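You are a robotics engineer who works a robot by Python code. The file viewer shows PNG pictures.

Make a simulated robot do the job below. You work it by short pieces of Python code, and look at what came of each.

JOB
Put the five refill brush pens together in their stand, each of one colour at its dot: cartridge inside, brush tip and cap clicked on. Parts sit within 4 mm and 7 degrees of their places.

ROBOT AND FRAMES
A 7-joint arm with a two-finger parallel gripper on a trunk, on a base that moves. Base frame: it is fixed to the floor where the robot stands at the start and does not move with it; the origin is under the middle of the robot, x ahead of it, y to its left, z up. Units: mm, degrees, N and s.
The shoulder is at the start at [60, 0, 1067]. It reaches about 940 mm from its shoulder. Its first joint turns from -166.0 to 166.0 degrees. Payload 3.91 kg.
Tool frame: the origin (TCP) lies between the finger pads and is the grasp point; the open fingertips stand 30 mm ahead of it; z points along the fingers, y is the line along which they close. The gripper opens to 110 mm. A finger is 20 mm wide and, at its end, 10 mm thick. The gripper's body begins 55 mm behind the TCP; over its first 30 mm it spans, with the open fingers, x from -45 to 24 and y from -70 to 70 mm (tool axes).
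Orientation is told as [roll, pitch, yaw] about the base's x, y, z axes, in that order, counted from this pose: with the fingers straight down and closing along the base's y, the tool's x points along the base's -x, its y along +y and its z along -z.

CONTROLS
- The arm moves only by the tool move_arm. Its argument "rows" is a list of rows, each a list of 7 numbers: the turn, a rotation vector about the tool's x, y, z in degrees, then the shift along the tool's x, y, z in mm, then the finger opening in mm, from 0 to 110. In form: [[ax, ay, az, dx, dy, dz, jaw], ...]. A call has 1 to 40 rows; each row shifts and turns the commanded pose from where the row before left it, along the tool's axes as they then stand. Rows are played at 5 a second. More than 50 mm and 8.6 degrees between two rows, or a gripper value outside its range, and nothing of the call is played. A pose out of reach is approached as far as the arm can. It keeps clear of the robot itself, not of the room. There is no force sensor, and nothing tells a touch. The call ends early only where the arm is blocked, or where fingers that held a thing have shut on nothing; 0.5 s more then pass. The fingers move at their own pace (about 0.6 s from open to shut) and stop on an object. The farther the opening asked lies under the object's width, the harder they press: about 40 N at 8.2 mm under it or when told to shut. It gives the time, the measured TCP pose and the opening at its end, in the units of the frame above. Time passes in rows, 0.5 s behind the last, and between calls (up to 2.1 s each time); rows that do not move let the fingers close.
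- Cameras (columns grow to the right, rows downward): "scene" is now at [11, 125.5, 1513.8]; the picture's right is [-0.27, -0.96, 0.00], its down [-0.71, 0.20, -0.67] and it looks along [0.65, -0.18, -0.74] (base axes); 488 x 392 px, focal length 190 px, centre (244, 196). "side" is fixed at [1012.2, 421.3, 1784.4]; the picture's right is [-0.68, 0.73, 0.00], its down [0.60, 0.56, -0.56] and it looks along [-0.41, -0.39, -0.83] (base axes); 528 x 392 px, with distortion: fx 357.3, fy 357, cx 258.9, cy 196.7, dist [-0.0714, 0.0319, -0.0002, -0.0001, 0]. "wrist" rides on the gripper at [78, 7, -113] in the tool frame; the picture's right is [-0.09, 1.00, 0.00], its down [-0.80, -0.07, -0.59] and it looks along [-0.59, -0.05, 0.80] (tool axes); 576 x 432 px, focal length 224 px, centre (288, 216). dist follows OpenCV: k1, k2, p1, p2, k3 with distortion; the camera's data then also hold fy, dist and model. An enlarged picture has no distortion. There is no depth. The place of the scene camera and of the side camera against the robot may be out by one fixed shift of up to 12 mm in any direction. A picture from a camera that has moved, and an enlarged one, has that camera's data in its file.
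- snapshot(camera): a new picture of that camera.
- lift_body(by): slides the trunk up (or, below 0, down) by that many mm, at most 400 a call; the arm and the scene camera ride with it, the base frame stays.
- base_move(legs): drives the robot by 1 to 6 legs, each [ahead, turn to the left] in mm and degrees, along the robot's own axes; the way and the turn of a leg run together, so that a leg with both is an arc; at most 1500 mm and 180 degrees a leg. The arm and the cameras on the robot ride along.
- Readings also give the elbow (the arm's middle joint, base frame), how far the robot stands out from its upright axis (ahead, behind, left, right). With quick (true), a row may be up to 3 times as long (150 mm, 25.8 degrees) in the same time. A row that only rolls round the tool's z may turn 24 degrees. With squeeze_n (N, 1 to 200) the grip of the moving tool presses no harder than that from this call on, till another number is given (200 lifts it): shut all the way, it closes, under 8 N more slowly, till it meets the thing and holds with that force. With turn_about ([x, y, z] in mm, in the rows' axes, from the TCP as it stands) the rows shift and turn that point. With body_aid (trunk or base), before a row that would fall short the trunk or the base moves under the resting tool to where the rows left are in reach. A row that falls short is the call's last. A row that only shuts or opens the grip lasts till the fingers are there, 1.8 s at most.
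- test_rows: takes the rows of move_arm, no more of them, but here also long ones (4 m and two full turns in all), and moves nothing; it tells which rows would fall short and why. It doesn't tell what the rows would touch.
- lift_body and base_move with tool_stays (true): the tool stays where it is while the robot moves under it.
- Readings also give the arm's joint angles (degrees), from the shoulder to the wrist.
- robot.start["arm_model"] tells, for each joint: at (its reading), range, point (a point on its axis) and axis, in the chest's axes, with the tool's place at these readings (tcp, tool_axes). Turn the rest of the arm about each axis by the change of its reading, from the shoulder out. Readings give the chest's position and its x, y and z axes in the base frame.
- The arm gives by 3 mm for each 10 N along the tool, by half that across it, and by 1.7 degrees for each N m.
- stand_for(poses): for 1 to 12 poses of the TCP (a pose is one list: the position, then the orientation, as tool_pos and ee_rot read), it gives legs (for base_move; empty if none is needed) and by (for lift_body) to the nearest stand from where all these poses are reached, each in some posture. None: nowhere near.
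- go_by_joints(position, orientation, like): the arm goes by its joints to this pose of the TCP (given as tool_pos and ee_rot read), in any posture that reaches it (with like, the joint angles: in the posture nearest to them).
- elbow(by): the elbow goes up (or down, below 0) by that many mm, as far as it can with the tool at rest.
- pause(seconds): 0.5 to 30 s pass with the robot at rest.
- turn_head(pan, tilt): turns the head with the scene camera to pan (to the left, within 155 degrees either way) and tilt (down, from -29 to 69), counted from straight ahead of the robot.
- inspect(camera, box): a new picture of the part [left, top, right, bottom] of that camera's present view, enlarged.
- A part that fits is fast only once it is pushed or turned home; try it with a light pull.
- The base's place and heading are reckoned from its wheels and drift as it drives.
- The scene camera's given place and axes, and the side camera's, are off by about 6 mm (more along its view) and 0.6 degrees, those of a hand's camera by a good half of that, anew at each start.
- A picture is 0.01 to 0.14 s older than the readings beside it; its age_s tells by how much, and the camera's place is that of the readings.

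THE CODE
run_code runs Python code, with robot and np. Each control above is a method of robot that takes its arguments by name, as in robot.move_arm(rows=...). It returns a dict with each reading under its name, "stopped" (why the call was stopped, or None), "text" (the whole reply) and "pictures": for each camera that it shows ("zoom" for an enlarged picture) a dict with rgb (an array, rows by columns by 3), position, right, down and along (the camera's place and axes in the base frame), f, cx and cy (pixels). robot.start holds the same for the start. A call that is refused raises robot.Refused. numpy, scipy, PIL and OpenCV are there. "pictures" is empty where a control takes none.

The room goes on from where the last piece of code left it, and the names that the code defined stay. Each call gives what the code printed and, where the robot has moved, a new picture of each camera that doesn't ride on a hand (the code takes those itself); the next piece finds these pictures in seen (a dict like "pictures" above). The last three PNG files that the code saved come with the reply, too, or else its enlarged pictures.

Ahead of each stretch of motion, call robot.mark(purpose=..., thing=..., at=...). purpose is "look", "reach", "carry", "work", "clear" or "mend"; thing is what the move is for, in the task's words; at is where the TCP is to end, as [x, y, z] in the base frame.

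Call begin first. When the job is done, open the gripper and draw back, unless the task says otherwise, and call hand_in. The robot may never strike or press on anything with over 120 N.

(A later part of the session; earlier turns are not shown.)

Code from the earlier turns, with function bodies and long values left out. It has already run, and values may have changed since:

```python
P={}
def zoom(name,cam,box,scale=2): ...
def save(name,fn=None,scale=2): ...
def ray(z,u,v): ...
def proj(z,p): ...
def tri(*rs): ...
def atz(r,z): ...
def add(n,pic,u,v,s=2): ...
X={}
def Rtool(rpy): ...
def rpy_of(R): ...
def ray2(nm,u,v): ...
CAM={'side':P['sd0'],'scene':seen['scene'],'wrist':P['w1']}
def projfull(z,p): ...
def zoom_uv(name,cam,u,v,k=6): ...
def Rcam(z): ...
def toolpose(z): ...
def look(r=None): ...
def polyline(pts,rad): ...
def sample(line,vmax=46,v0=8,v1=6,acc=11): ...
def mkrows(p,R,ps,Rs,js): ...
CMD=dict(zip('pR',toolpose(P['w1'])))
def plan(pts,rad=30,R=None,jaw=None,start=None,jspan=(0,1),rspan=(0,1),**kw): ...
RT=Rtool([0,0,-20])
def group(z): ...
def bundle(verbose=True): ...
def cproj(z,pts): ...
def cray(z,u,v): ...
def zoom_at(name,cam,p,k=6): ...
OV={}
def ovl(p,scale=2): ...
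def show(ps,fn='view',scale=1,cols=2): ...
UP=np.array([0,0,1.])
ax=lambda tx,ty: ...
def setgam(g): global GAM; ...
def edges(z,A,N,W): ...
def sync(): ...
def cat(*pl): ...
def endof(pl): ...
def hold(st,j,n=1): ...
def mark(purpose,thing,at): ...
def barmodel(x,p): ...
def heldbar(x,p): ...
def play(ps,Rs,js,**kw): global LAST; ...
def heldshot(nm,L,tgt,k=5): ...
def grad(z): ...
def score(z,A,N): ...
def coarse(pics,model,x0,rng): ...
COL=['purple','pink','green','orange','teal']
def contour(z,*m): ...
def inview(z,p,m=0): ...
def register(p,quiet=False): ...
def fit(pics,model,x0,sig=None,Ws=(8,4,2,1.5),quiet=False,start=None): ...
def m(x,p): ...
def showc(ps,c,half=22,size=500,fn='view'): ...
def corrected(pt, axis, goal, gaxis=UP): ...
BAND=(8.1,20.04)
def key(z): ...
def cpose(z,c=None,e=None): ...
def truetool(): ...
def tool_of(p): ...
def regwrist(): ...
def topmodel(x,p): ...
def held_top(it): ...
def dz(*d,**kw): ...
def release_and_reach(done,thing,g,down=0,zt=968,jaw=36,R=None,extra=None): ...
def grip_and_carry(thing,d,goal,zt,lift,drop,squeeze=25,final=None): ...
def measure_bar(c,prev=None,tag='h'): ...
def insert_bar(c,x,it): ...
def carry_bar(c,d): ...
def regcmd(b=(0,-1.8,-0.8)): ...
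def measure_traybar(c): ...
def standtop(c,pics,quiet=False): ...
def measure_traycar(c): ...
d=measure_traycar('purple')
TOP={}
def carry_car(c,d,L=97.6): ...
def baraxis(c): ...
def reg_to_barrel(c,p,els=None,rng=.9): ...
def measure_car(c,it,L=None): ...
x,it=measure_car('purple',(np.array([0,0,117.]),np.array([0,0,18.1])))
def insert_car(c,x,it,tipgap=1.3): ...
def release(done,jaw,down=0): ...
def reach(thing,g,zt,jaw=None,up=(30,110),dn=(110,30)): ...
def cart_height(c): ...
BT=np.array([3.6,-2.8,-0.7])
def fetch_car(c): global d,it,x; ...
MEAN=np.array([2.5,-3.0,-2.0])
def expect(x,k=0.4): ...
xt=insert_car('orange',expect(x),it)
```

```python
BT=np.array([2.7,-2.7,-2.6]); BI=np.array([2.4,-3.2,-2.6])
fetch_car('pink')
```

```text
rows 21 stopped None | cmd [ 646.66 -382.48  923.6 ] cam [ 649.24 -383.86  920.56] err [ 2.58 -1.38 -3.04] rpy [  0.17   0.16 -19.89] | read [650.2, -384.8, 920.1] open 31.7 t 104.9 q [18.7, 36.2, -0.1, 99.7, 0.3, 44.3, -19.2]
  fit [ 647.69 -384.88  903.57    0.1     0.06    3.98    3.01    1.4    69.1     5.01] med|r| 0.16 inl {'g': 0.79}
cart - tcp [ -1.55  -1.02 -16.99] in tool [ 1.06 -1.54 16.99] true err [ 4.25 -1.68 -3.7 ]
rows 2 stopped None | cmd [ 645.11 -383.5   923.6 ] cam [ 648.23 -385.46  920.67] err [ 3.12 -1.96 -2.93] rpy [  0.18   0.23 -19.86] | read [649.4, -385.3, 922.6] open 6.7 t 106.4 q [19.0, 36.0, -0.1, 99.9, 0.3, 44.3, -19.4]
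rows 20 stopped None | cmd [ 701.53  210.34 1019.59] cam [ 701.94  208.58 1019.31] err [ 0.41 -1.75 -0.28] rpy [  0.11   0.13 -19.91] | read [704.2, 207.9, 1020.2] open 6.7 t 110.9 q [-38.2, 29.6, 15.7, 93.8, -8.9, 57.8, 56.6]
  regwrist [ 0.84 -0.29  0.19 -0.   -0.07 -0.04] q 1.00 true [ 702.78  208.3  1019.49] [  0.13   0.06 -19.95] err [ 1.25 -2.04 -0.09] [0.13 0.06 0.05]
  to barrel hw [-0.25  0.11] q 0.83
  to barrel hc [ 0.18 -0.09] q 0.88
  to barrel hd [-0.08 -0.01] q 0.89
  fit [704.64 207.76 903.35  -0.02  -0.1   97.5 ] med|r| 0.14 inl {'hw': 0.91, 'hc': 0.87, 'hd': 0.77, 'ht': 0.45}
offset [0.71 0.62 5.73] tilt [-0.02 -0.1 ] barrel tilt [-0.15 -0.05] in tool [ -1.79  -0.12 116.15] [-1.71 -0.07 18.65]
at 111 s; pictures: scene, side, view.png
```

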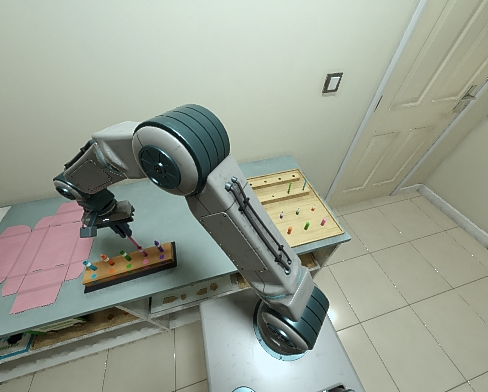

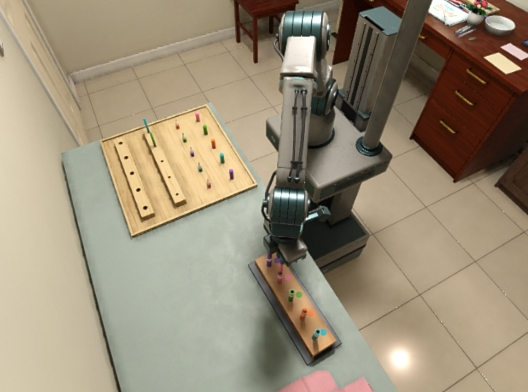

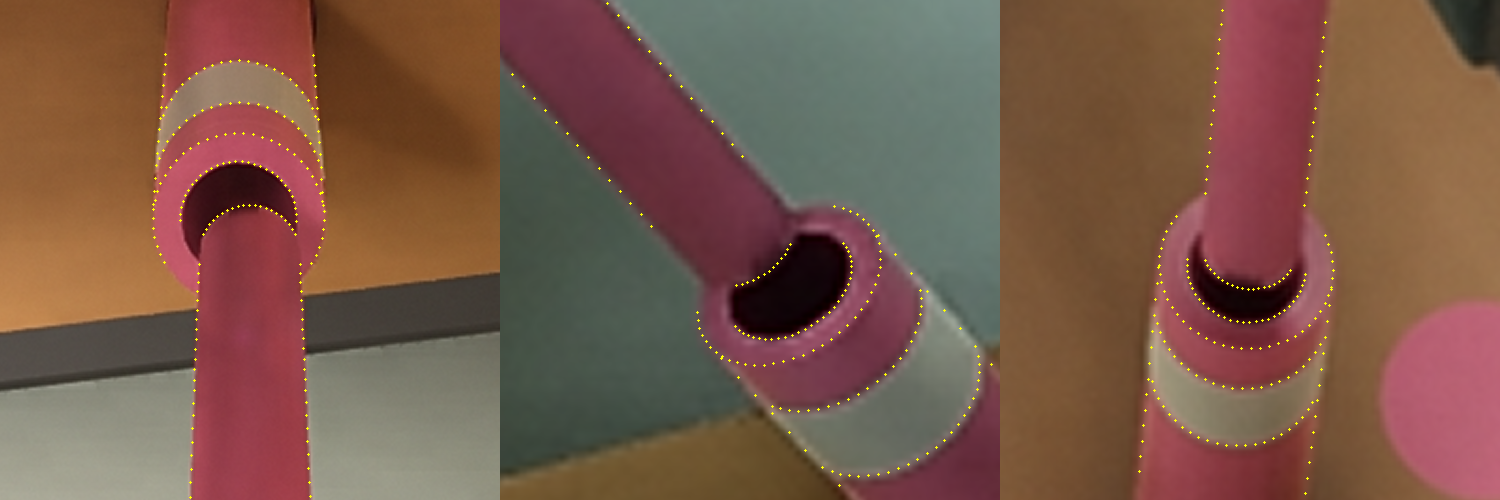

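```python
def finish_car(c):
    xt=insert_car(c,expect(x,0.5),it)
    assert xt[2]-TOP[c][2]<20
    release(c+' cartridge',32)
    hh=cart_height(c); assert 12<hh<16
finish_car('pink')
fetch_car('green')
```

```text
rows 11 stopped None | cmd [700.2  210.39 929.35] cam [703.82 208.59 928.8 ] err [ 3.62 -1.8  -0.56] rpy [  0.22   0.13 -19.9 ] | read [703.9, 208.0, 928.3] open 6.7 t 113.4 q [-38.6, 36.9, 15.1, 98.2, -12.2, 46.4, 59.0]
  regwrist [-0.1  -1.71  0.99 -0.03  0.02 -0.05] q 1.00 true [703.72 206.89 929.79] [  0.18   0.14 -19.95] err [ 3.52 -3.51  0.44] [0.24 0.22 0.05]
  fit [705.28 206.33 911.13] med|r| 0.24 inl {'t': 0.44}
cart top [705.28 206.33 911.13] above barrel 13.511630368175702 in tool [-1.7  -0.05 18.66]
rows 1 stopped None | cmd [700.2  210.39 929.35] cam [703.77 205.94 927.2 ] err [ 3.57 -4.45 -2.15] rpy [  0.14   0.06 -19.95] | read [705.0, 207.0, 928.9] open 31.5 t 114.0 q [-38.6, 37.0, 15.1, 98.2, -12.2, 46.3, 59.1]
  regwrist [0.21 1.03 1.08 0.07 0.01 0.01] q 1.00 true [703.98 206.97 928.28] [  0.2    0.1  -19.94] err [ 3.78 -3.42 -1.07] [0.25 0.18 0.06]
  to barrel t [0.35 0.43] q 0.81
  fit [704.03 206.95 912.57] med|r| 0.19 inl {'t': 0.73}
cart top above barrel [ 0.09 -0.19 14.95]
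rows 20 stopped None | cmd [ 619.08 -457.8   923.6 ] cam [ 620.47 -459.3   923.42] err [ 1.39 -1.5  -0.18] rpy [  0.24   0.11 -19.91] | read [621.5, -459.4, 924.8] open 31.5 t 118.4 q [30.5, 39.7, 5.4, 92.6, -4.5, 48.1, -23.6]
  fit [ 620.96 -460.29  903.37    0.06    0.08    3.98    3.      1.4    69.1     5.  ] med|r| 0.12 inl {'g': 0.73}
cart - tcp [  0.49  -1.   -20.06] in tool [-0.84 -0.85 20.05] true err [ 2.21 -1.7  -0.61]
rows 2 stopped None | cmd [ 619.58 -458.8   923.6 ] cam [ 621.44 -461.81  922.9 ] err [ 1.87 -3.01 -0.7 ] rpy [  0.16   0.06 -19.85] | read [622.8, -461.8, 923.6] open 6.7 t 119.9 q [30.6, 39.9, 5.4, 92.2, -4.5, 48.2, -23.7]
rows 23 stopped None | cmd [ 719.9   265.8  1022.66] cam [ 721.89  265.04 1021.42] err [ 2.   -0.76 -1.23] rpy [ -0.06  -0.09 -19.98] | read [723.2, 264.0, 1022.8] open 6.7 t 125.0 q [-39.2, 36.6, 22.3, 82.9, -14.7, 63.4, 64.0]
  regwrist [-0.74 -1.16  0.67 -0.09  0.08  0.01] q 1.00 true [ 721.15  263.88 1022.09] [ -0.16  -0.04 -19.97] err [ 1.25 -1.92 -0.57] [-0.16 -0.04  0.03]
  to barrel hw [-0.09  0.23] q 0.87
  to barrel hc [ 0.15 -0.19] q 0.90
  to barrel hd [ 0.03 -0.  ] q 0.86
  fit [721.49 263.33 903.67  -0.23   0.14  97.5 ] med|r| 0.26 inl {'hw': 0.83, 'hc': 0.75, 'hd': 0.73, 'ht': 0.35}
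offset [-0.81  0.73  6.12] tilt [-0.23  0.14] barrel tilt [0.32 0.23] in tool [ -0.26   0.12 118.42] [ 0.12 -0.07 20.92]
at 125 s; pictures: scene, side, view2.png, view.png
```

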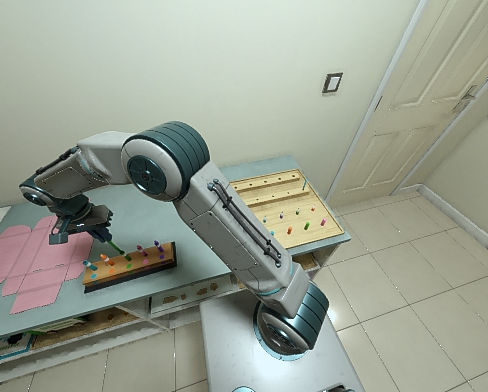

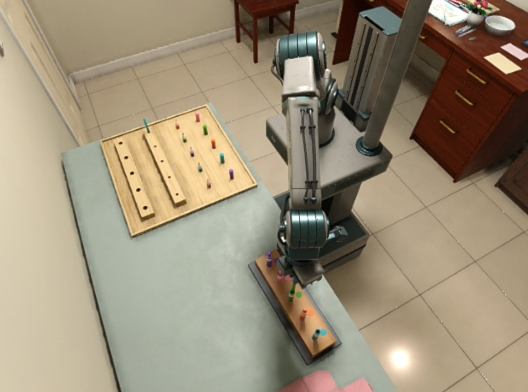

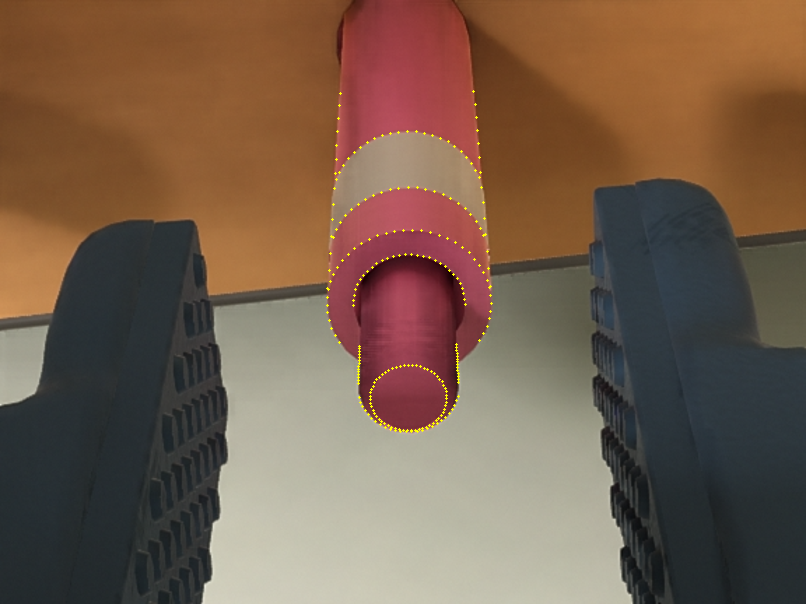

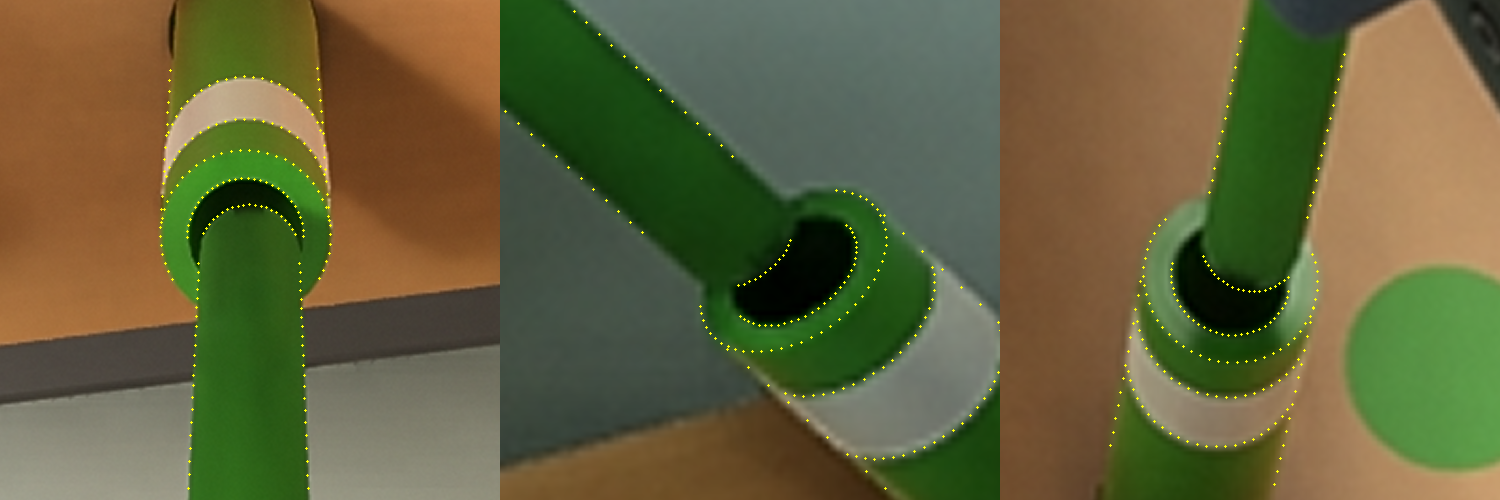

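```python
finish_car('green')
BT=np.array([2.5,-2.5,-1.5]); BI=np.array([2.0,-2.6,-1.5])
fetch_car('teal')
```

```text
rows 11 stopped None | cmd [720.65 265.39 932.04] cam [725.42 261.68 931.94] err [ 4.77 -3.71 -0.09] rpy [  0.07   0.26 -19.84] | read [726.8, 263.2, 932.3] open 6.7 t 127.5 q [-39.2, 43.7, 21.6, 86.6, -18.1, 53.4, 66.0]
  regwrist [-0.9   0.74 -0.2   0.01  0.07 -0.03] q 0.96 true [724.52 262.41 931.74] [  0.06   0.32 -19.87] err [ 3.87 -2.97 -0.29] [ 0.17 -0.05  0.13]
  fit [724.34 262.59 910.85] med|r| 0.77 inl {'t': 0.21}
cart top [724.34 262.59 910.85] above barrel 13.29671332921032 in tool [ 0.11  0.08 20.9 ]
rows 1 stopped None | cmd [720.65 265.39 932.04] cam [724.97 262.26 929.25] err [ 4.32 -3.13 -2.79] rpy [ -0.04   0.34 -19.89] | read [726.6, 263.1, 931.5] open 31.7 t 128.0 q [-39.2, 43.8, 21.5, 86.6, -18.1, 53.3, 66.0]
  regwrist [ 0.13  0.09  1.1   0.02  0.03 -0.02] q 1.00 true [725.11 262.35 930.35] [ -0.03   0.37 -19.9 ] err [ 4.46 -3.04 -1.68] [ 0.08 -0.01  0.1 ]
  to barrel t [-0.36  0.29] q 0.75
  fit [722.59 262.98 912.25] med|r| 0.26 inl {'t': 0.72}
cart top above barrel [ 0.29  0.38 14.7 ]
rows 23 stopped None | cmd [ 591.8 -533.3  922.5] cam [ 593.51 -536.19  920.56] err [ 1.71 -2.9  -1.94] rpy [  0.01  -0.04 -19.89] | read [594.3, -534.3, 921.5] open 31.7 t 133.1 q [41.0, 45.7, 11.7, 82.1, -10.3, 53.3, -26.8]
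  fit [ 592.41 -535.05  903.27    0.11    0.15    3.98    3.      1.41   69.1     5.  ] med|r| 0.13 inl {'g': 0.8}
cart - tcp [ -1.1    1.14 -17.28] in tool [ 1.44  0.69 17.28] true err [ 3.6  -3.64 -2.23]
rows 2 stopped None | cmd [ 590.7  -532.16  922.5 ] cam [ 592.54 -534.88  919.74] err [ 1.84 -2.73 -2.76] rpy [  0.14  -0.12 -19.88] | read [593.6, -534.0, 921.7] open 6.9 t 134.5 q [41.1, 45.4, 11.7, 82.7, -10.3, 53.0, -26.8]
rows 27 stopped None | cmd [ 755.25  375.44 1018.78] cam [ 758.45  373.25 1018.19] err [ 3.2  -2.19 -0.59] rpy [ -0.05  -0.06 -19.98] | read [759.0, 374.0, 1017.6] open 6.9 t 140.3 q [-48.6, 54.0, 26.6, 52.1, -21.8, 77.9, 69.7]
  regwrist [-0.53  0.48  0.26  0.02  0.06  0.08] q 1.00 true [ 757.93  373.73 1018.45] [ -0.06   0.   -19.9 ] err [ 2.67 -1.71 -0.33] [-0.06  0.    0.1 ]
  to barrel hw [-0.23  0.03] q 0.87
  to barrel hc [ 0.43 -0.44] q 0.94
  to barrel hd [-0.05  0.12] q 0.84
  fit [758.91 372.77 902.87   0.15   0.31  97.5 ] med|r| 0.21 inl {'hw': 0.91, 'hc': 0.94, 'hd': 0.62, 'ht': 0.43}
offset [ 1.66 -0.07  5.31] tilt [0.15 0.31] barrel tilt [-0.1   0.29] in tool [ -1.03  -0.5  115.59] [-1.08 -0.01 18.09]
at 140 s; pictures: scene, side, view2.png, view.png
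```

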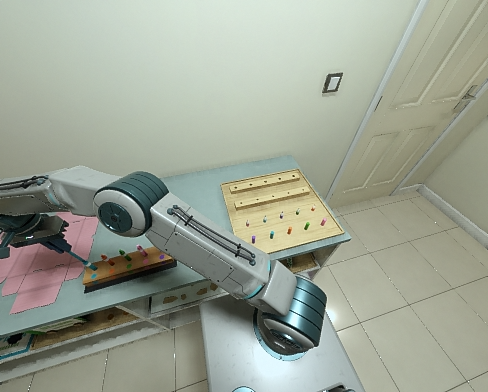

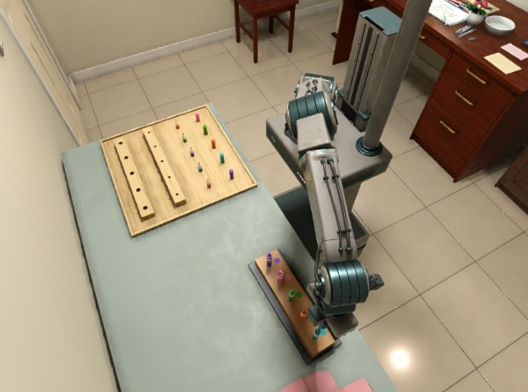

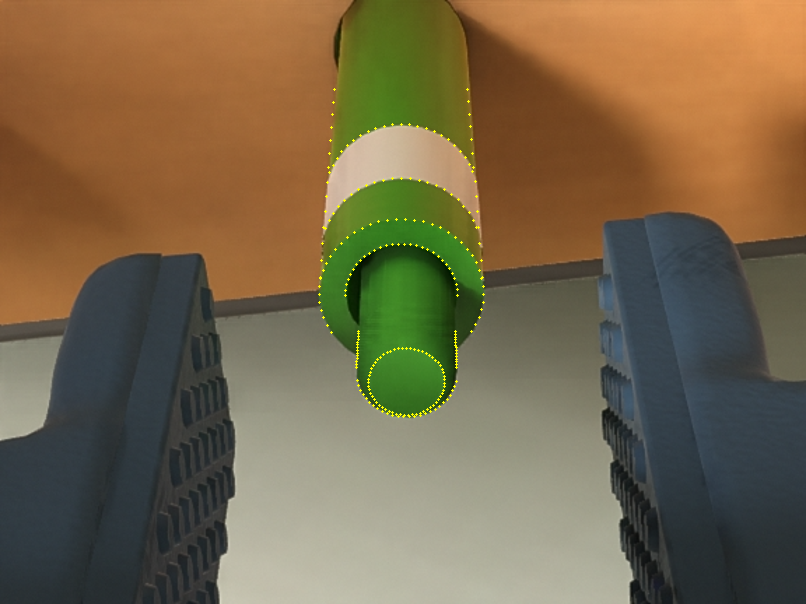

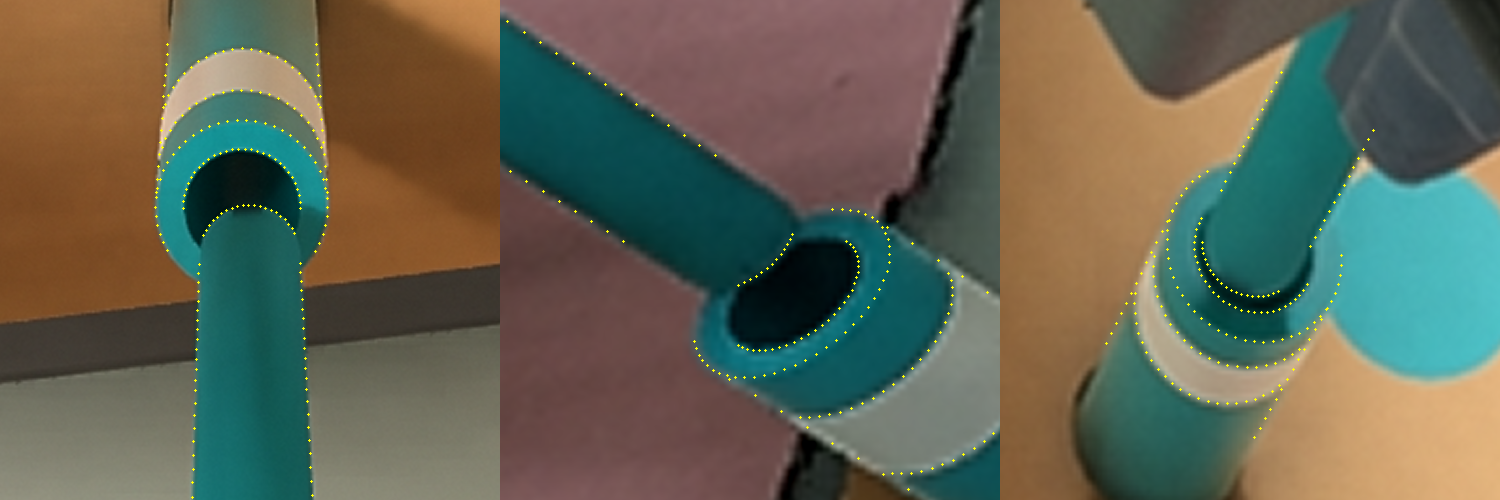

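```python
MEAN=np.array([2.9,-2.8,-1.6])
finish_car('teal')
BT=np.array([3.0,-2.7,-2.0])
reach('pink brush tip',np.r_[X['tip_pink'][:2],842]-BT,975,jaw=36,dn=(110,60))
OV.clear(); b=np.r_[X['tip_pink'][:2],805.3]
zoom_at('g','wrist',b+[0,0,22],4); save('g')
```

```text
rows 11 stopped None | cmd [753.15 375.5  929.19] cam [756.06 372.78 928.85] err [ 2.9  -2.72 -0.34] rpy [  0.57  -0.15 -19.95] | read [757.4, 371.3, 931.1] open 6.9 t 142.7 q [-47.5, 57.9, 26.3, 60.0, -24.1, 66.4, 71.9]
  regwrist [-0.19 -0.75  0.74 -0.05  0.04  0.02] q 0.99 true [755.86 372.03 929.58] [  0.5   -0.14 -19.94] err [ 2.71 -3.47  0.39] [ 0.28 -0.    0.06]
  fit [756.99 371.83 911.52] med|r| 0.46 inl {'t': 0.29}
cart top [756.99 371.83 911.52] above barrel 13.963103652257587 in tool [-1.08  0.04 18.06]
rows 1 stopped None | cmd [753.15 375.5  929.19] cam [756.17 373.11 928.38] err [ 3.02 -2.39 -0.81] rpy [  0.54  -0.17 -19.95] | read [757.5, 371.6, 930.7] open 31.9 t 143.3 q [-47.5, 57.9, 26.3, 59.9, -24.1, 66.4, 72.0]
  regwrist [-0.47 -0.9   0.69 -0.03  0.05  0.  ] q 0.99 true [755.7  372.21 929.06] [  0.49  -0.14 -19.95] err [ 2.54 -3.29 -0.13] [ 0.26 -0.01  0.05]
  to barrel t [-0.22  0.01] q 0.76
  fit [756.76 372.19 911.4 ] med|r| 0.22 inl {'t': 0.53}
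cart top above barrel [-0.5  -0.65 13.84]
rows 20 stopped None | cmd [ 598.38 -194.72  844.  ] cam [ 603.01 -196.78  840.25] err [ 4.63 -2.05 -3.75] rpy [  0.2   -0.13 -19.87] | read [603.0, -196.5, 840.5] open 35.0 t 147.7 q [14.1, 33.9, 14.6, 128.2, -23.3, 20.2, 20.0]
at 148 s; pictures: scene, side, view.png, view2.png, g.png
```

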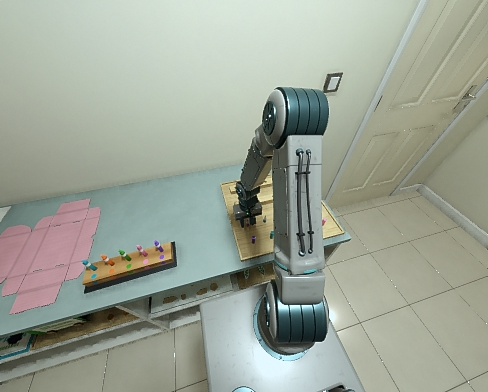

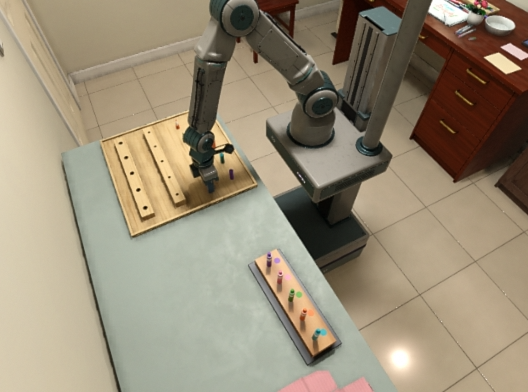

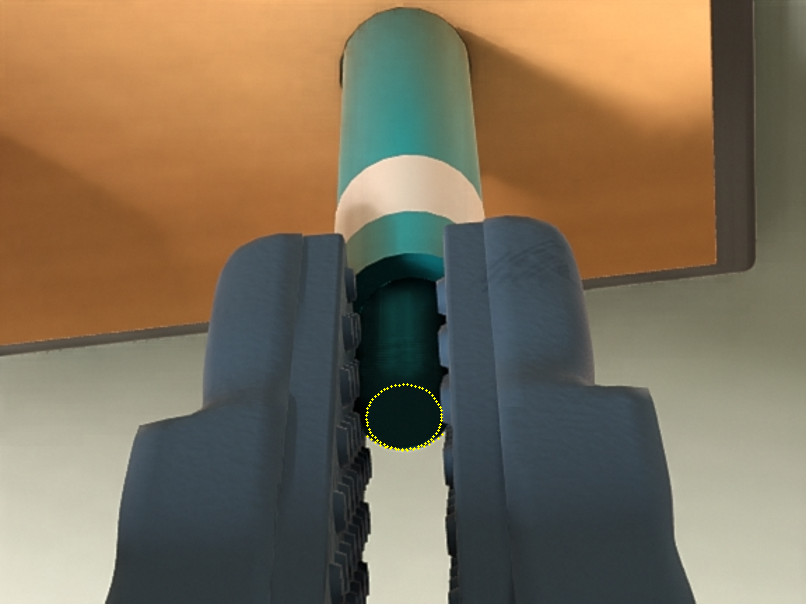

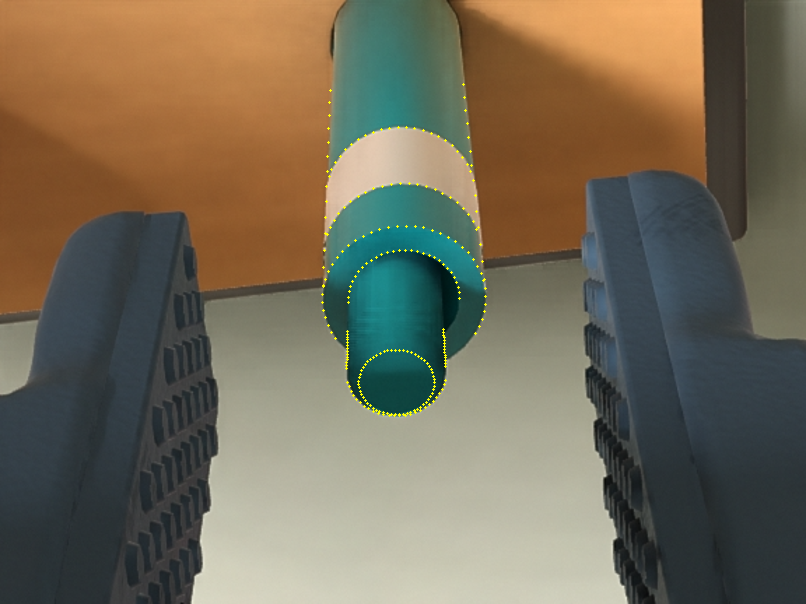

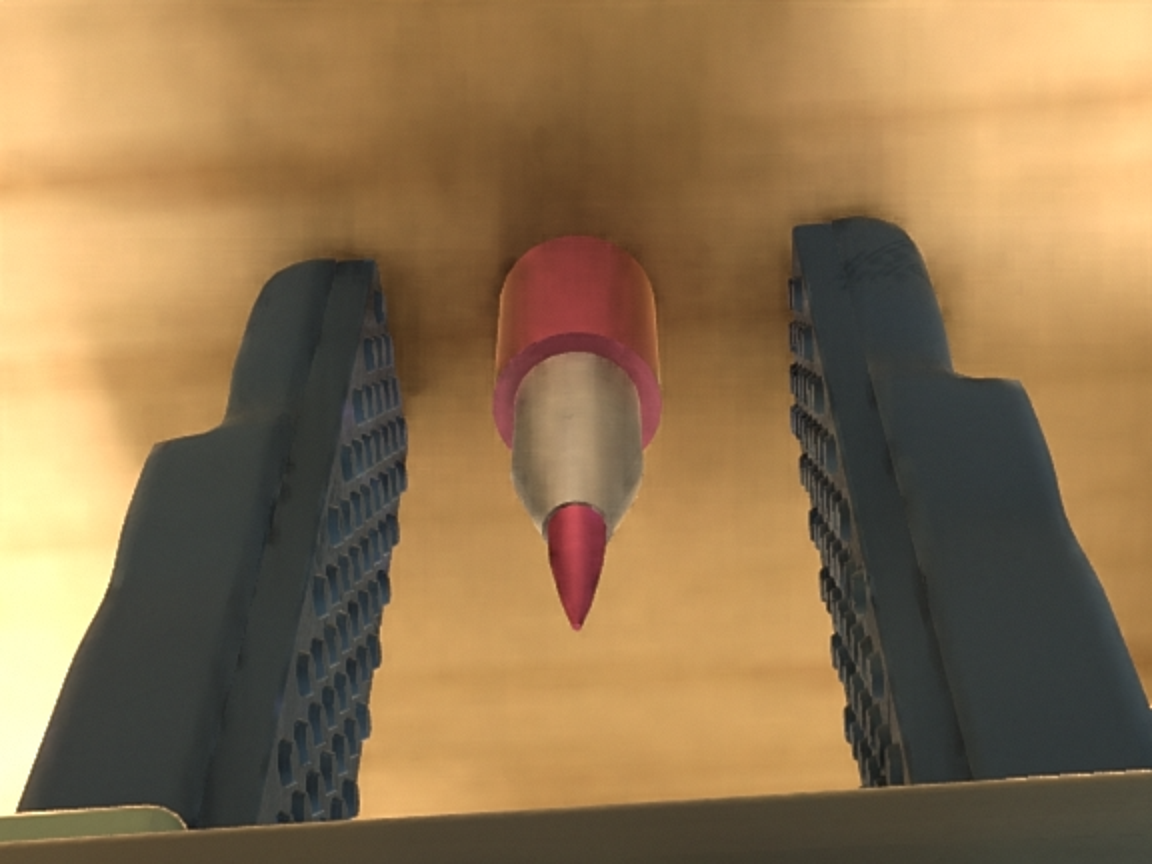

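```python
TB={c:np.r_[X['tip_'+c][:2],805.4] for c in COL}
zoom_at('g_pink','wrist',TB['pink']+[0,0,22],5.5); zoom_at('g_teal','wrist',TB['teal']+[0,0,22],5); zoom_at('g_purple','wrist',TB['purple']+[0,0,22],3.5)
def m(x,p):
    c=p[2:]; r,h,r2,h3,r3=x[3:8]
    return TB[c]+x[:3],UP,[('c',0,r,-85,85),('s',1,h-1,r),('c',h,r,-110,110),('c',h,r2,-70,70),('c',h3,r3,-70,70),('s',h+2,h+8,r2)]
pics=['g_pink','g_teal','g_purple']; x0=[0,0,0,7,19,5.3,38,2.2]
xs=coarse(pics,m,x0,[(0,2.4,.3),(1,2.4,.3),(2,1.5,.5)]); xs=coarse(pics,m,xs,[(4,2,.25),(6,3,.25)])
x=fit(pics,m,x0,sig=[2,2,2,.2,2,.5,3,.5],Ws=(4,3,2,1.5),start=xs)
print('apex',[ (zz,cproj(P['g'],TB['pink']+x[:3]+[0,0,zz])*2) for zz in (47,48)])
show(pics,scale=1,cols=3); print(tool_of(TB['pink']+x[:3])); TIPP=x[3:8]; xg=x
CT={}
def survey(cs=COL):
    CAM['scene']=robot.snapshot(camera='scene')['pictures']['scene']
    for c in cs:
        h=X['hole_'+c]; t0=h+[0,0,40]; zoom_at('a','scene',t0,6); zoom_at('b','side',t0,6); register('a',1); register('b',1)
        m=lambda x,p:(x[:3],np.r_[(x[:2]-h[:2])/75,1],[('c',0,6.97,-120,120),('c',-BAND[0],7.02,-70,70),('c',-BAND[1],7.02,-70,70),('s',-50,-25,6.97),('s',-25,-1,6.97)])
        x0=[*h[:2],897.55]; xs=coarse(['a','b'],m,x0,[(0,1.5,.3),(1,1.5,.3)]); TOP[c]=fit(['a','b'],m,x0,sig=[2,2,.3],Ws=(3,2,1.5),start=xs,quiet=True); q1=fit.q
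        m=lambda x,p:(x[:3],UP,[('c',-1.0,3.85,100,260),('s',-9,-2,3.93)])
        x0=TOP[c]+[0,0,14]; xs=coarse(['a','b'],m,x0,[(0,.9,.3),(1,.9,.3)]); CT[c]=fit(['a','b'],m,x0,sig=[1,1,1],Ws=(2,1.5),start=xs,quiet=True)
        print(c,'top-hole',TOP[c]-h,'cart-top',CT[c]-TOP[c],'q %.2f %.2f'%(q1,fit.q))
survey()
```

```text
fit [ 0.55 -0.12 -0.25  7.02 17.84  5.19 36.06  2.43] med|r| 0.40 inl {'g_pink': 0.7, 'g_teal': 0.73, 'g_purple': 0.3}
apex [(47, array([[576.26, 623.67]])), (48, array([[576.22, 632.46]]))]
[ 0.84 -1.21 35.09]
purple top-hole [ 0.2  -0.29 60.06] cart-top [-0.34 -0.77 13.45] q 0.86 0.79
pink top-hole [ 0.45  0.37 60.11] cart-top [ 0.6  -0.33 13.66] q 0.87 0.65
green top-hole [ 0.28  0.49 60.02] cart-top [ 0.73  0.11 14.05] q 0.86 0.85
orange top-hole [ 0.22 -0.11 60.05] cart-top [ 0.27 -0.11 13.73] q 0.88 0.71
teal top-hole [-0.07  0.33 60.04] cart-top [-0.47 -0.68 14.25] q 0.81 0.65
at 148 s; pictures: view.png
```

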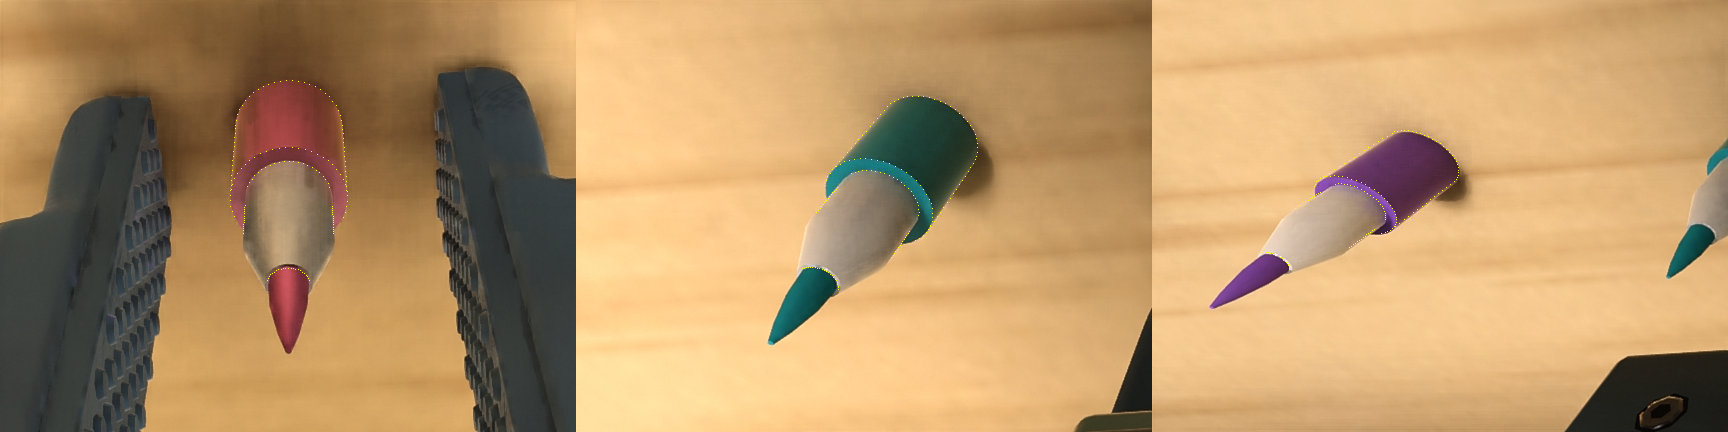

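```python
TIPELS=[('c',0,7.0,-85,85),('s',1,17,7.0),('c',17.95,7.0,-110,110),('c',17.95,5.2,-70,70),('c',36,2.5,-70,70),('s',20,26,5.2),('c',47.6,0.3,130,230)]
OV.clear(); x=fit(['g_pink'],lambda x,p:(x[:3],UP,TIPELS),TB['pink']+xg[:3],sig=[1,1,1],Ws=(3,2,1.5)); print(tool_of(x)); show(['g_pink'],scale=1.6,fn='view2')
def grip_small(thing,base,zin,goal,squeeze=35,zt=1000,final=None):
    tp,R=truetool(); d=base-tp            # part's base from the TCP, as seen
    e=TRUEBASE-d-CMD['p']; dev=0.5*(MEAN-e)
    dd=d+[0,0,zin]-dev; p=CMD['p']+dd; st=(p,CMD['R'],CMD['j']); print('true err',e,'move',dd)
    r=play(*cat(*(([hold(st,CMD['j'])] if np.linalg.norm(dd)>1 else [])+[hold(st,0)])),squeeze_n=squeeze)
    if not 11<r['opening']<15.5: raise RuntimeError('odd grip')
    mark('carry',thing,goal if final is None else final)
    return play(*plan([[*p[:2],zt],[*goal[:2],zt],goal],rad=[(zt-p[2]-60,110),(80,zt-goal[2]-8)],R=RT,v0=8,v1=3,acc=9))
TRUEBASE=TB['pink']
t=(TOP['pink']+CT['pink'])/2
grip_small('pink brush tip',x,34.0,np.r_[t[:2],911.5+5+34]-MEAN,final=[*t[:2],931.5])
def measure_tip(c,it):
    OV.clear(); regwrist(); pp=heldshot('h',it[0][2]-4,TOP[c],5)
    els=[('c',0,6.97,-100,100),('c',-BAND[0],7.02,-70,70),('c',-BAND[1],7.02,-70,70),('s',-45,-2,6.97)]
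    use=[p for p in pp[:2] if reg_to_barrel(c,p,els)]
    tp,R=truetool(); T=P['hw'].get('_t',0); zoom_at('ht','wrist',tp-[0,0,12],5.5); P['ht']['_t']=T
    def m(x,p):
        els={'w':[('c',0,7.0,-65,65),('c',17.95,7.0,-60,60),('c',17.95,5.2,-70,70)],'c':[('c',0,6.95,-70,-10)],'t':[('c',0,7.0,-65,65),('c',17.95,7.0,-60,60)]+TIPELS[3:]}[p[-1]]
        return x[:3],ax(x[3],x[4]),els
    b0,t0=it; b=tp+R@b0+T; d=R@(t0-b0); x0=np.array([*b,*np.degrees(d[:2]/d[2])]); al=use+['ht']
    xs=coarse(al,m,x0,[(0,2.4,.3),(1,1.2,.3),(2,2,.5)])
    x=fit(al,m,x0,sig=[2,2,1.5,.4,.4],Ws=(5,3,2,1.5),start=xs)
    it=(tool_of(x[:3]-T),tool_of(x[:3]-T+ax(x[3],x[4])*48))
    print('offset to barrel',x[:3]-TOP[c],'to cart',x[:3]-CT[c],'tilt',x[3:5],'barrel tilt',np.degrees(baraxis(c)[:2]),'in tool',*it)
    showc(['hw','ht','hc'],x[:3]+[0,0,10],half=28); return x,it
x,it=measure_tip('pink',(np.array([0,0,34.]),np.array([0,0,-14.])))
```

```text
fit [ 601.84 -197.5   805.1 ] med|r| 0.26 inl {'g_pink': 0.71}
[ 0.94 -1.2  35.15]
true err [ 4.18 -1.98 -3.44] move [-0.54 -0.31 -2.08]
rows 2 stopped None | cmd [ 597.84 -195.04  841.92] cam [ 600.88 -196.68  840.05] err [ 3.04 -1.64 -1.87] rpy [  0.11  -0.27 -19.91] | read [602.5, -196.2, 840.4] open 13.1 t 148.8 q [13.8, 33.8, 14.3, 128.4, -23.5, 20.0, 20.1]
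rows 17 stopped None | cmd [701.98 210.21 952.1 ] cam [706.09 208.68 950.58] err [ 4.11 -1.53 -1.52] rpy [  0.05  -0.14 -19.92] | read [706.0, 208.6, 951.6] open 13.0 t 152.6 q [-28.2, 37.8, 30.1, 97.1, -23.3, 51.3, 67.7]
  regwrist [-0.27 -0.26  0.88  0.02  0.03 -0.04] q 0.99 true [705.82 208.41 951.45] [  0.06  -0.1  -19.96] err [ 3.84 -1.8  -0.65] [ 0.06 -0.1   0.04]
  to barrel hw [-0.17  0.12] q 0.77
  to barrel hc [-0.03  0.08] q 0.87
  fit [705.96 208.4  917.86  -0.23  -0.31] med|r| 0.19 inl {'hw': 0.81, 'hc': 0.6, 'ht': 0.68}
offset to barrel [ 1.37  0.83 20.24] to cart [0.77 1.16 6.58] tilt [-0.23 -0.31] barrel tilt [0.34 0.28] in tool [ 0.13  0.06 33.6 ] [  0.14  -0.2  -14.4 ]
at 153 s; pictures: scene, side, view2.png, view.png
```

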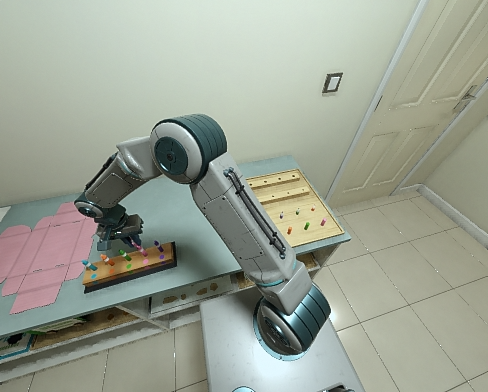

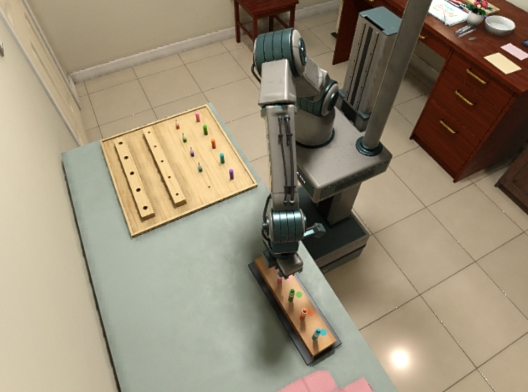

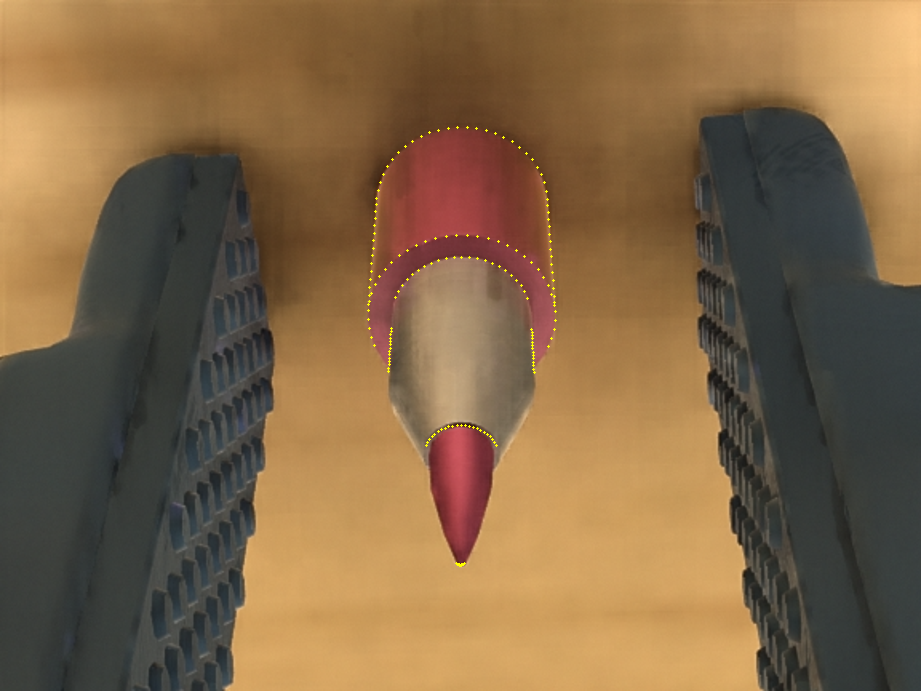

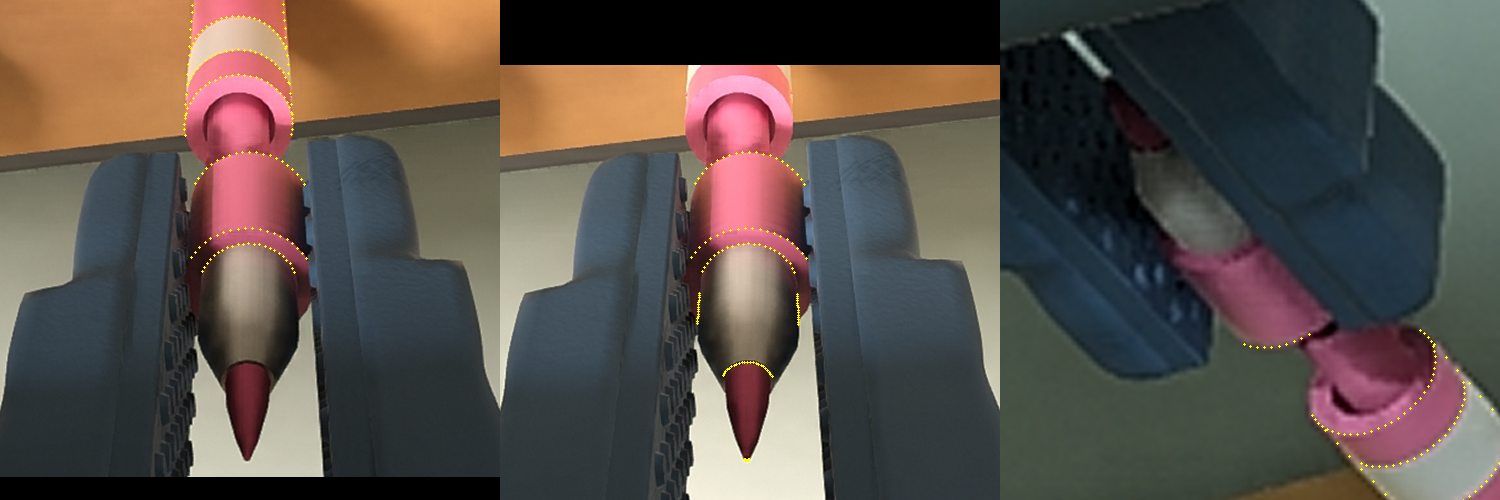

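```python
MEAN=np.array([3.3,-2.4,-1.4])
def lower_tip(c,x,press):
    y=expect(x,0.5); tp,R=truetool(); y[2]+=0.5*(MEAN-(tp-CMD['p']))[2]
    g1=np.r_[(CT[c]*.8+TOP[c]*.2)[:2],TOP[c][2]+14+1.5]
    q,Q=corrected(y[:3],ax(y[3],y[4]),g1,baraxis(c)*[.5,.5,1])
    g2=TOP[c]*.8+np.r_[X['hole_'+c][:2],TOP[c][2]]*.2
    ps=[q+(p-g1) for p in [g1,g1-[0,0,2],g1-[0,0,5],g2+[0,0,6],g2+[0,0,2.5],g2]]
    n=int(np.ceil(press/2.5)); ps+=[ps[5]-[0,0,press*(k+1)/n] for k in range(n)]
    play(ps,[Q]*len(ps),[0]*len(ps)); return ps[5]
seat=lower_tip('pink',x,1.0)
x,it=measure_tip('pink',it)
```

```text
rows 7 stopped None | cmd [701.02 209.87 931.23] cam [702.6  208.09 931.36] err [ 1.58 -1.78  0.13] rpy [ -0.35  -0.16 -19.86] | read [702.4, 206.8, 932.8] open 13.0 t 154.4 q [-29.0, 39.1, 29.1, 98.1, -24.2, 49.4, 68.5]
  regwrist [-0.28 -0.63  1.36  0.01  0.03 -0.07] q 0.98 true [702.32 207.46 932.72] [ -0.36  -0.12 -19.93] err [ 1.3  -2.41  1.49] [ 0.2  -0.35  0.07]
  to barrel hw [-1.4  -0.19] q 0.46
  to barrel hc [-1.34 -0.42] q 0.59
  fit [703.75 207.52 898.62   0.16  -0.15] med|r| 0.21 inl {'hw': 0.72, 'hc': 0.1, 'ht': 0.65}
offset to barrel [-0.83 -0.05  1.  ] to cart [ -1.43   0.27 -12.65] tilt [ 0.16 -0.15] barrel tilt [0.34 0.28] in tool [-0.   0.1 34.1] [ -0.28  -0.26 -13.9 ]
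at 154 s; pictures: scene, side, view.png
```

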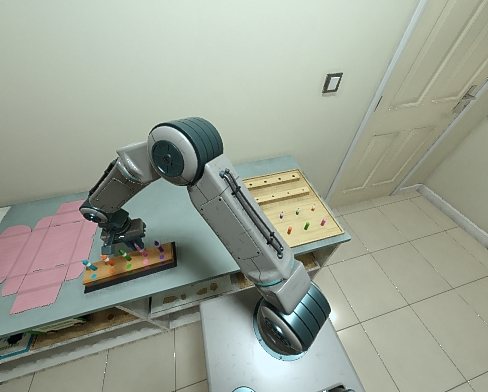

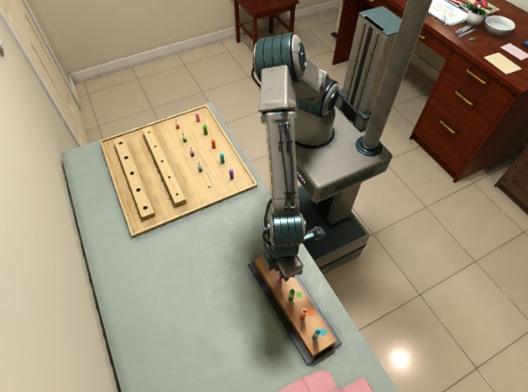

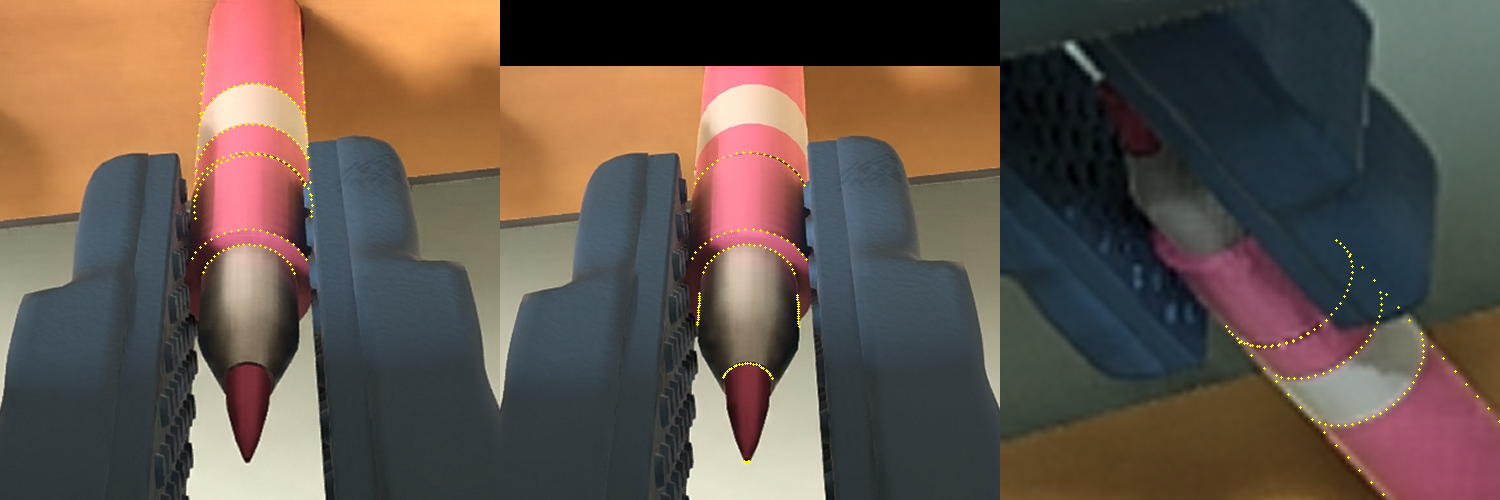

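```python
def state_tip(c,it,fn='view'):
    OV.clear(); regwrist(); tp,R=truetool(); h=X['hole_'+c]
    zoom_at('hw','wrist',tp-[0,0,55],6); zoom_at('ht','wrist',tp-[0,0,12],5.5)
    CAM['scene']=robot.snapshot(camera='scene')['pictures']['scene']; zoom_at('hc','scene',h+[0,0,30],6); register('hc',1); ok=fit.q>0.5; OV.clear()
    mb=lambda x,p:(x[:3],np.r_[(x[:2]-h[:2])/75,1],[('c',-BAND[0],7.02,-70,70 if p=='hw' else 0),('c',-BAND[1],7.02,-70,70),('s',-55,-22,6.98)])
    pics=['hw']+(['hc'] if ok else []); b=tp+R@it[0]
    x0=[*b[:2],897.55]; xs=coarse(pics,mb,[*b[:2],899.5],[(0,.9,.3),(1,.9,.3),(2,4,.4)]); xb=fit(pics,mb,x0,sig=[1,1,5],Ws=(3,2,1.5),start=xs)
    mt=lambda x,p:(x[:3],ax(x[3],x[4]),[('c',17.95,7.0,-60,60)]+TIPELS[3:])
    d=R@(it[1]-it[0]); x0=np.array([*b,*np.degrees(d[:2]/d[2])]); xs=coarse(['ht'],mt,x0,[(1,.6,.3),(2,3,.25)])
    xt=fit(['ht'],mt,x0,sig=[.15,.3,2,.15,.4],Ws=(3,2,1.5),start=xs)
    print('barrel top - hole',xb-h,'| tip base - barrel top',xt[:3]-xb,'tilt',xt[3:],'| tip in tool',tool_of(xt[:3]))
    OV['hw']=[]; showc(['hw','ht','hc'],xb+[0,0,0],half=24,fn=fn); return xb,xt
xb,xt=state_tip('pink',it,'view0')
q=CMD['p']+[1.6,-.2,0]; mark('work','pink brush tip',q-[0,0,7])
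play([q,q-[0,0,2],q-[0,0,4.5],q-[0,0,7]],[CMD['R']]*4,[0]*4)
xb,xt=state_tip('pink',it)
```

```text
regwrist [-0.28 -0.63  1.36  0.01  0.03 -0.07] q 0.98 true [702.32 207.46 932.72] [ -0.36  -0.12 -19.93] err [ 1.3  -2.41  1.49] [ 0.2  -0.35  0.07]
  fit [702.72 207.25 897.76] med|r| 0.30 inl {'hw': 0.8, 'hc': 0.82}
  fit [702.37 207.3  898.59   0.18  -0.1 ] med|r| 0.12 inl {'ht': 0.65}
barrel top - hole [-1.41  0.05 60.26] | tip base - barrel top [-0.36  0.05  0.84] tilt [ 0.18 -0.1 ] | tip in tool [-0.02  0.08 34.13]
rows 4 stopped None | cmd [702.62 209.67 924.23] cam [705.   208.59 931.29] err [ 2.39 -1.08  7.07] rpy [ -0.16  -0.27 -19.92] | read [705.7, 209.0, 931.6] open 13.0 t 155.4 q [-29.2, 39.5, 28.9, 97.7, -24.3, 49.2, 68.5]
  regwrist [-0.95 -0.6   0.21 -0.02  0.06  0.01] q 0.98 true [704.06 207.99 931.5 ] [ -0.2   -0.23 -19.91] err [ 1.44 -1.68  7.27] [ 0.36 -0.45  0.09]
  fit [704.16 207.83 897.54] med|r| 0.24 inl {'hw': 0.88, 'hc': 0.71}
  fit [704.17 207.88 897.51   0.06   0.08] med|r| 0.16 inl {'ht': 0.65}
barrel top - hole [ 0.02  0.63 60.04] | tip base - barrel top [ 0.01  0.05 -0.03] tilt [0.06 0.08] | tip in tool [-0.01  0.06 33.99]
at 155 s; pictures: scene, side, view0.png, view.png
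```

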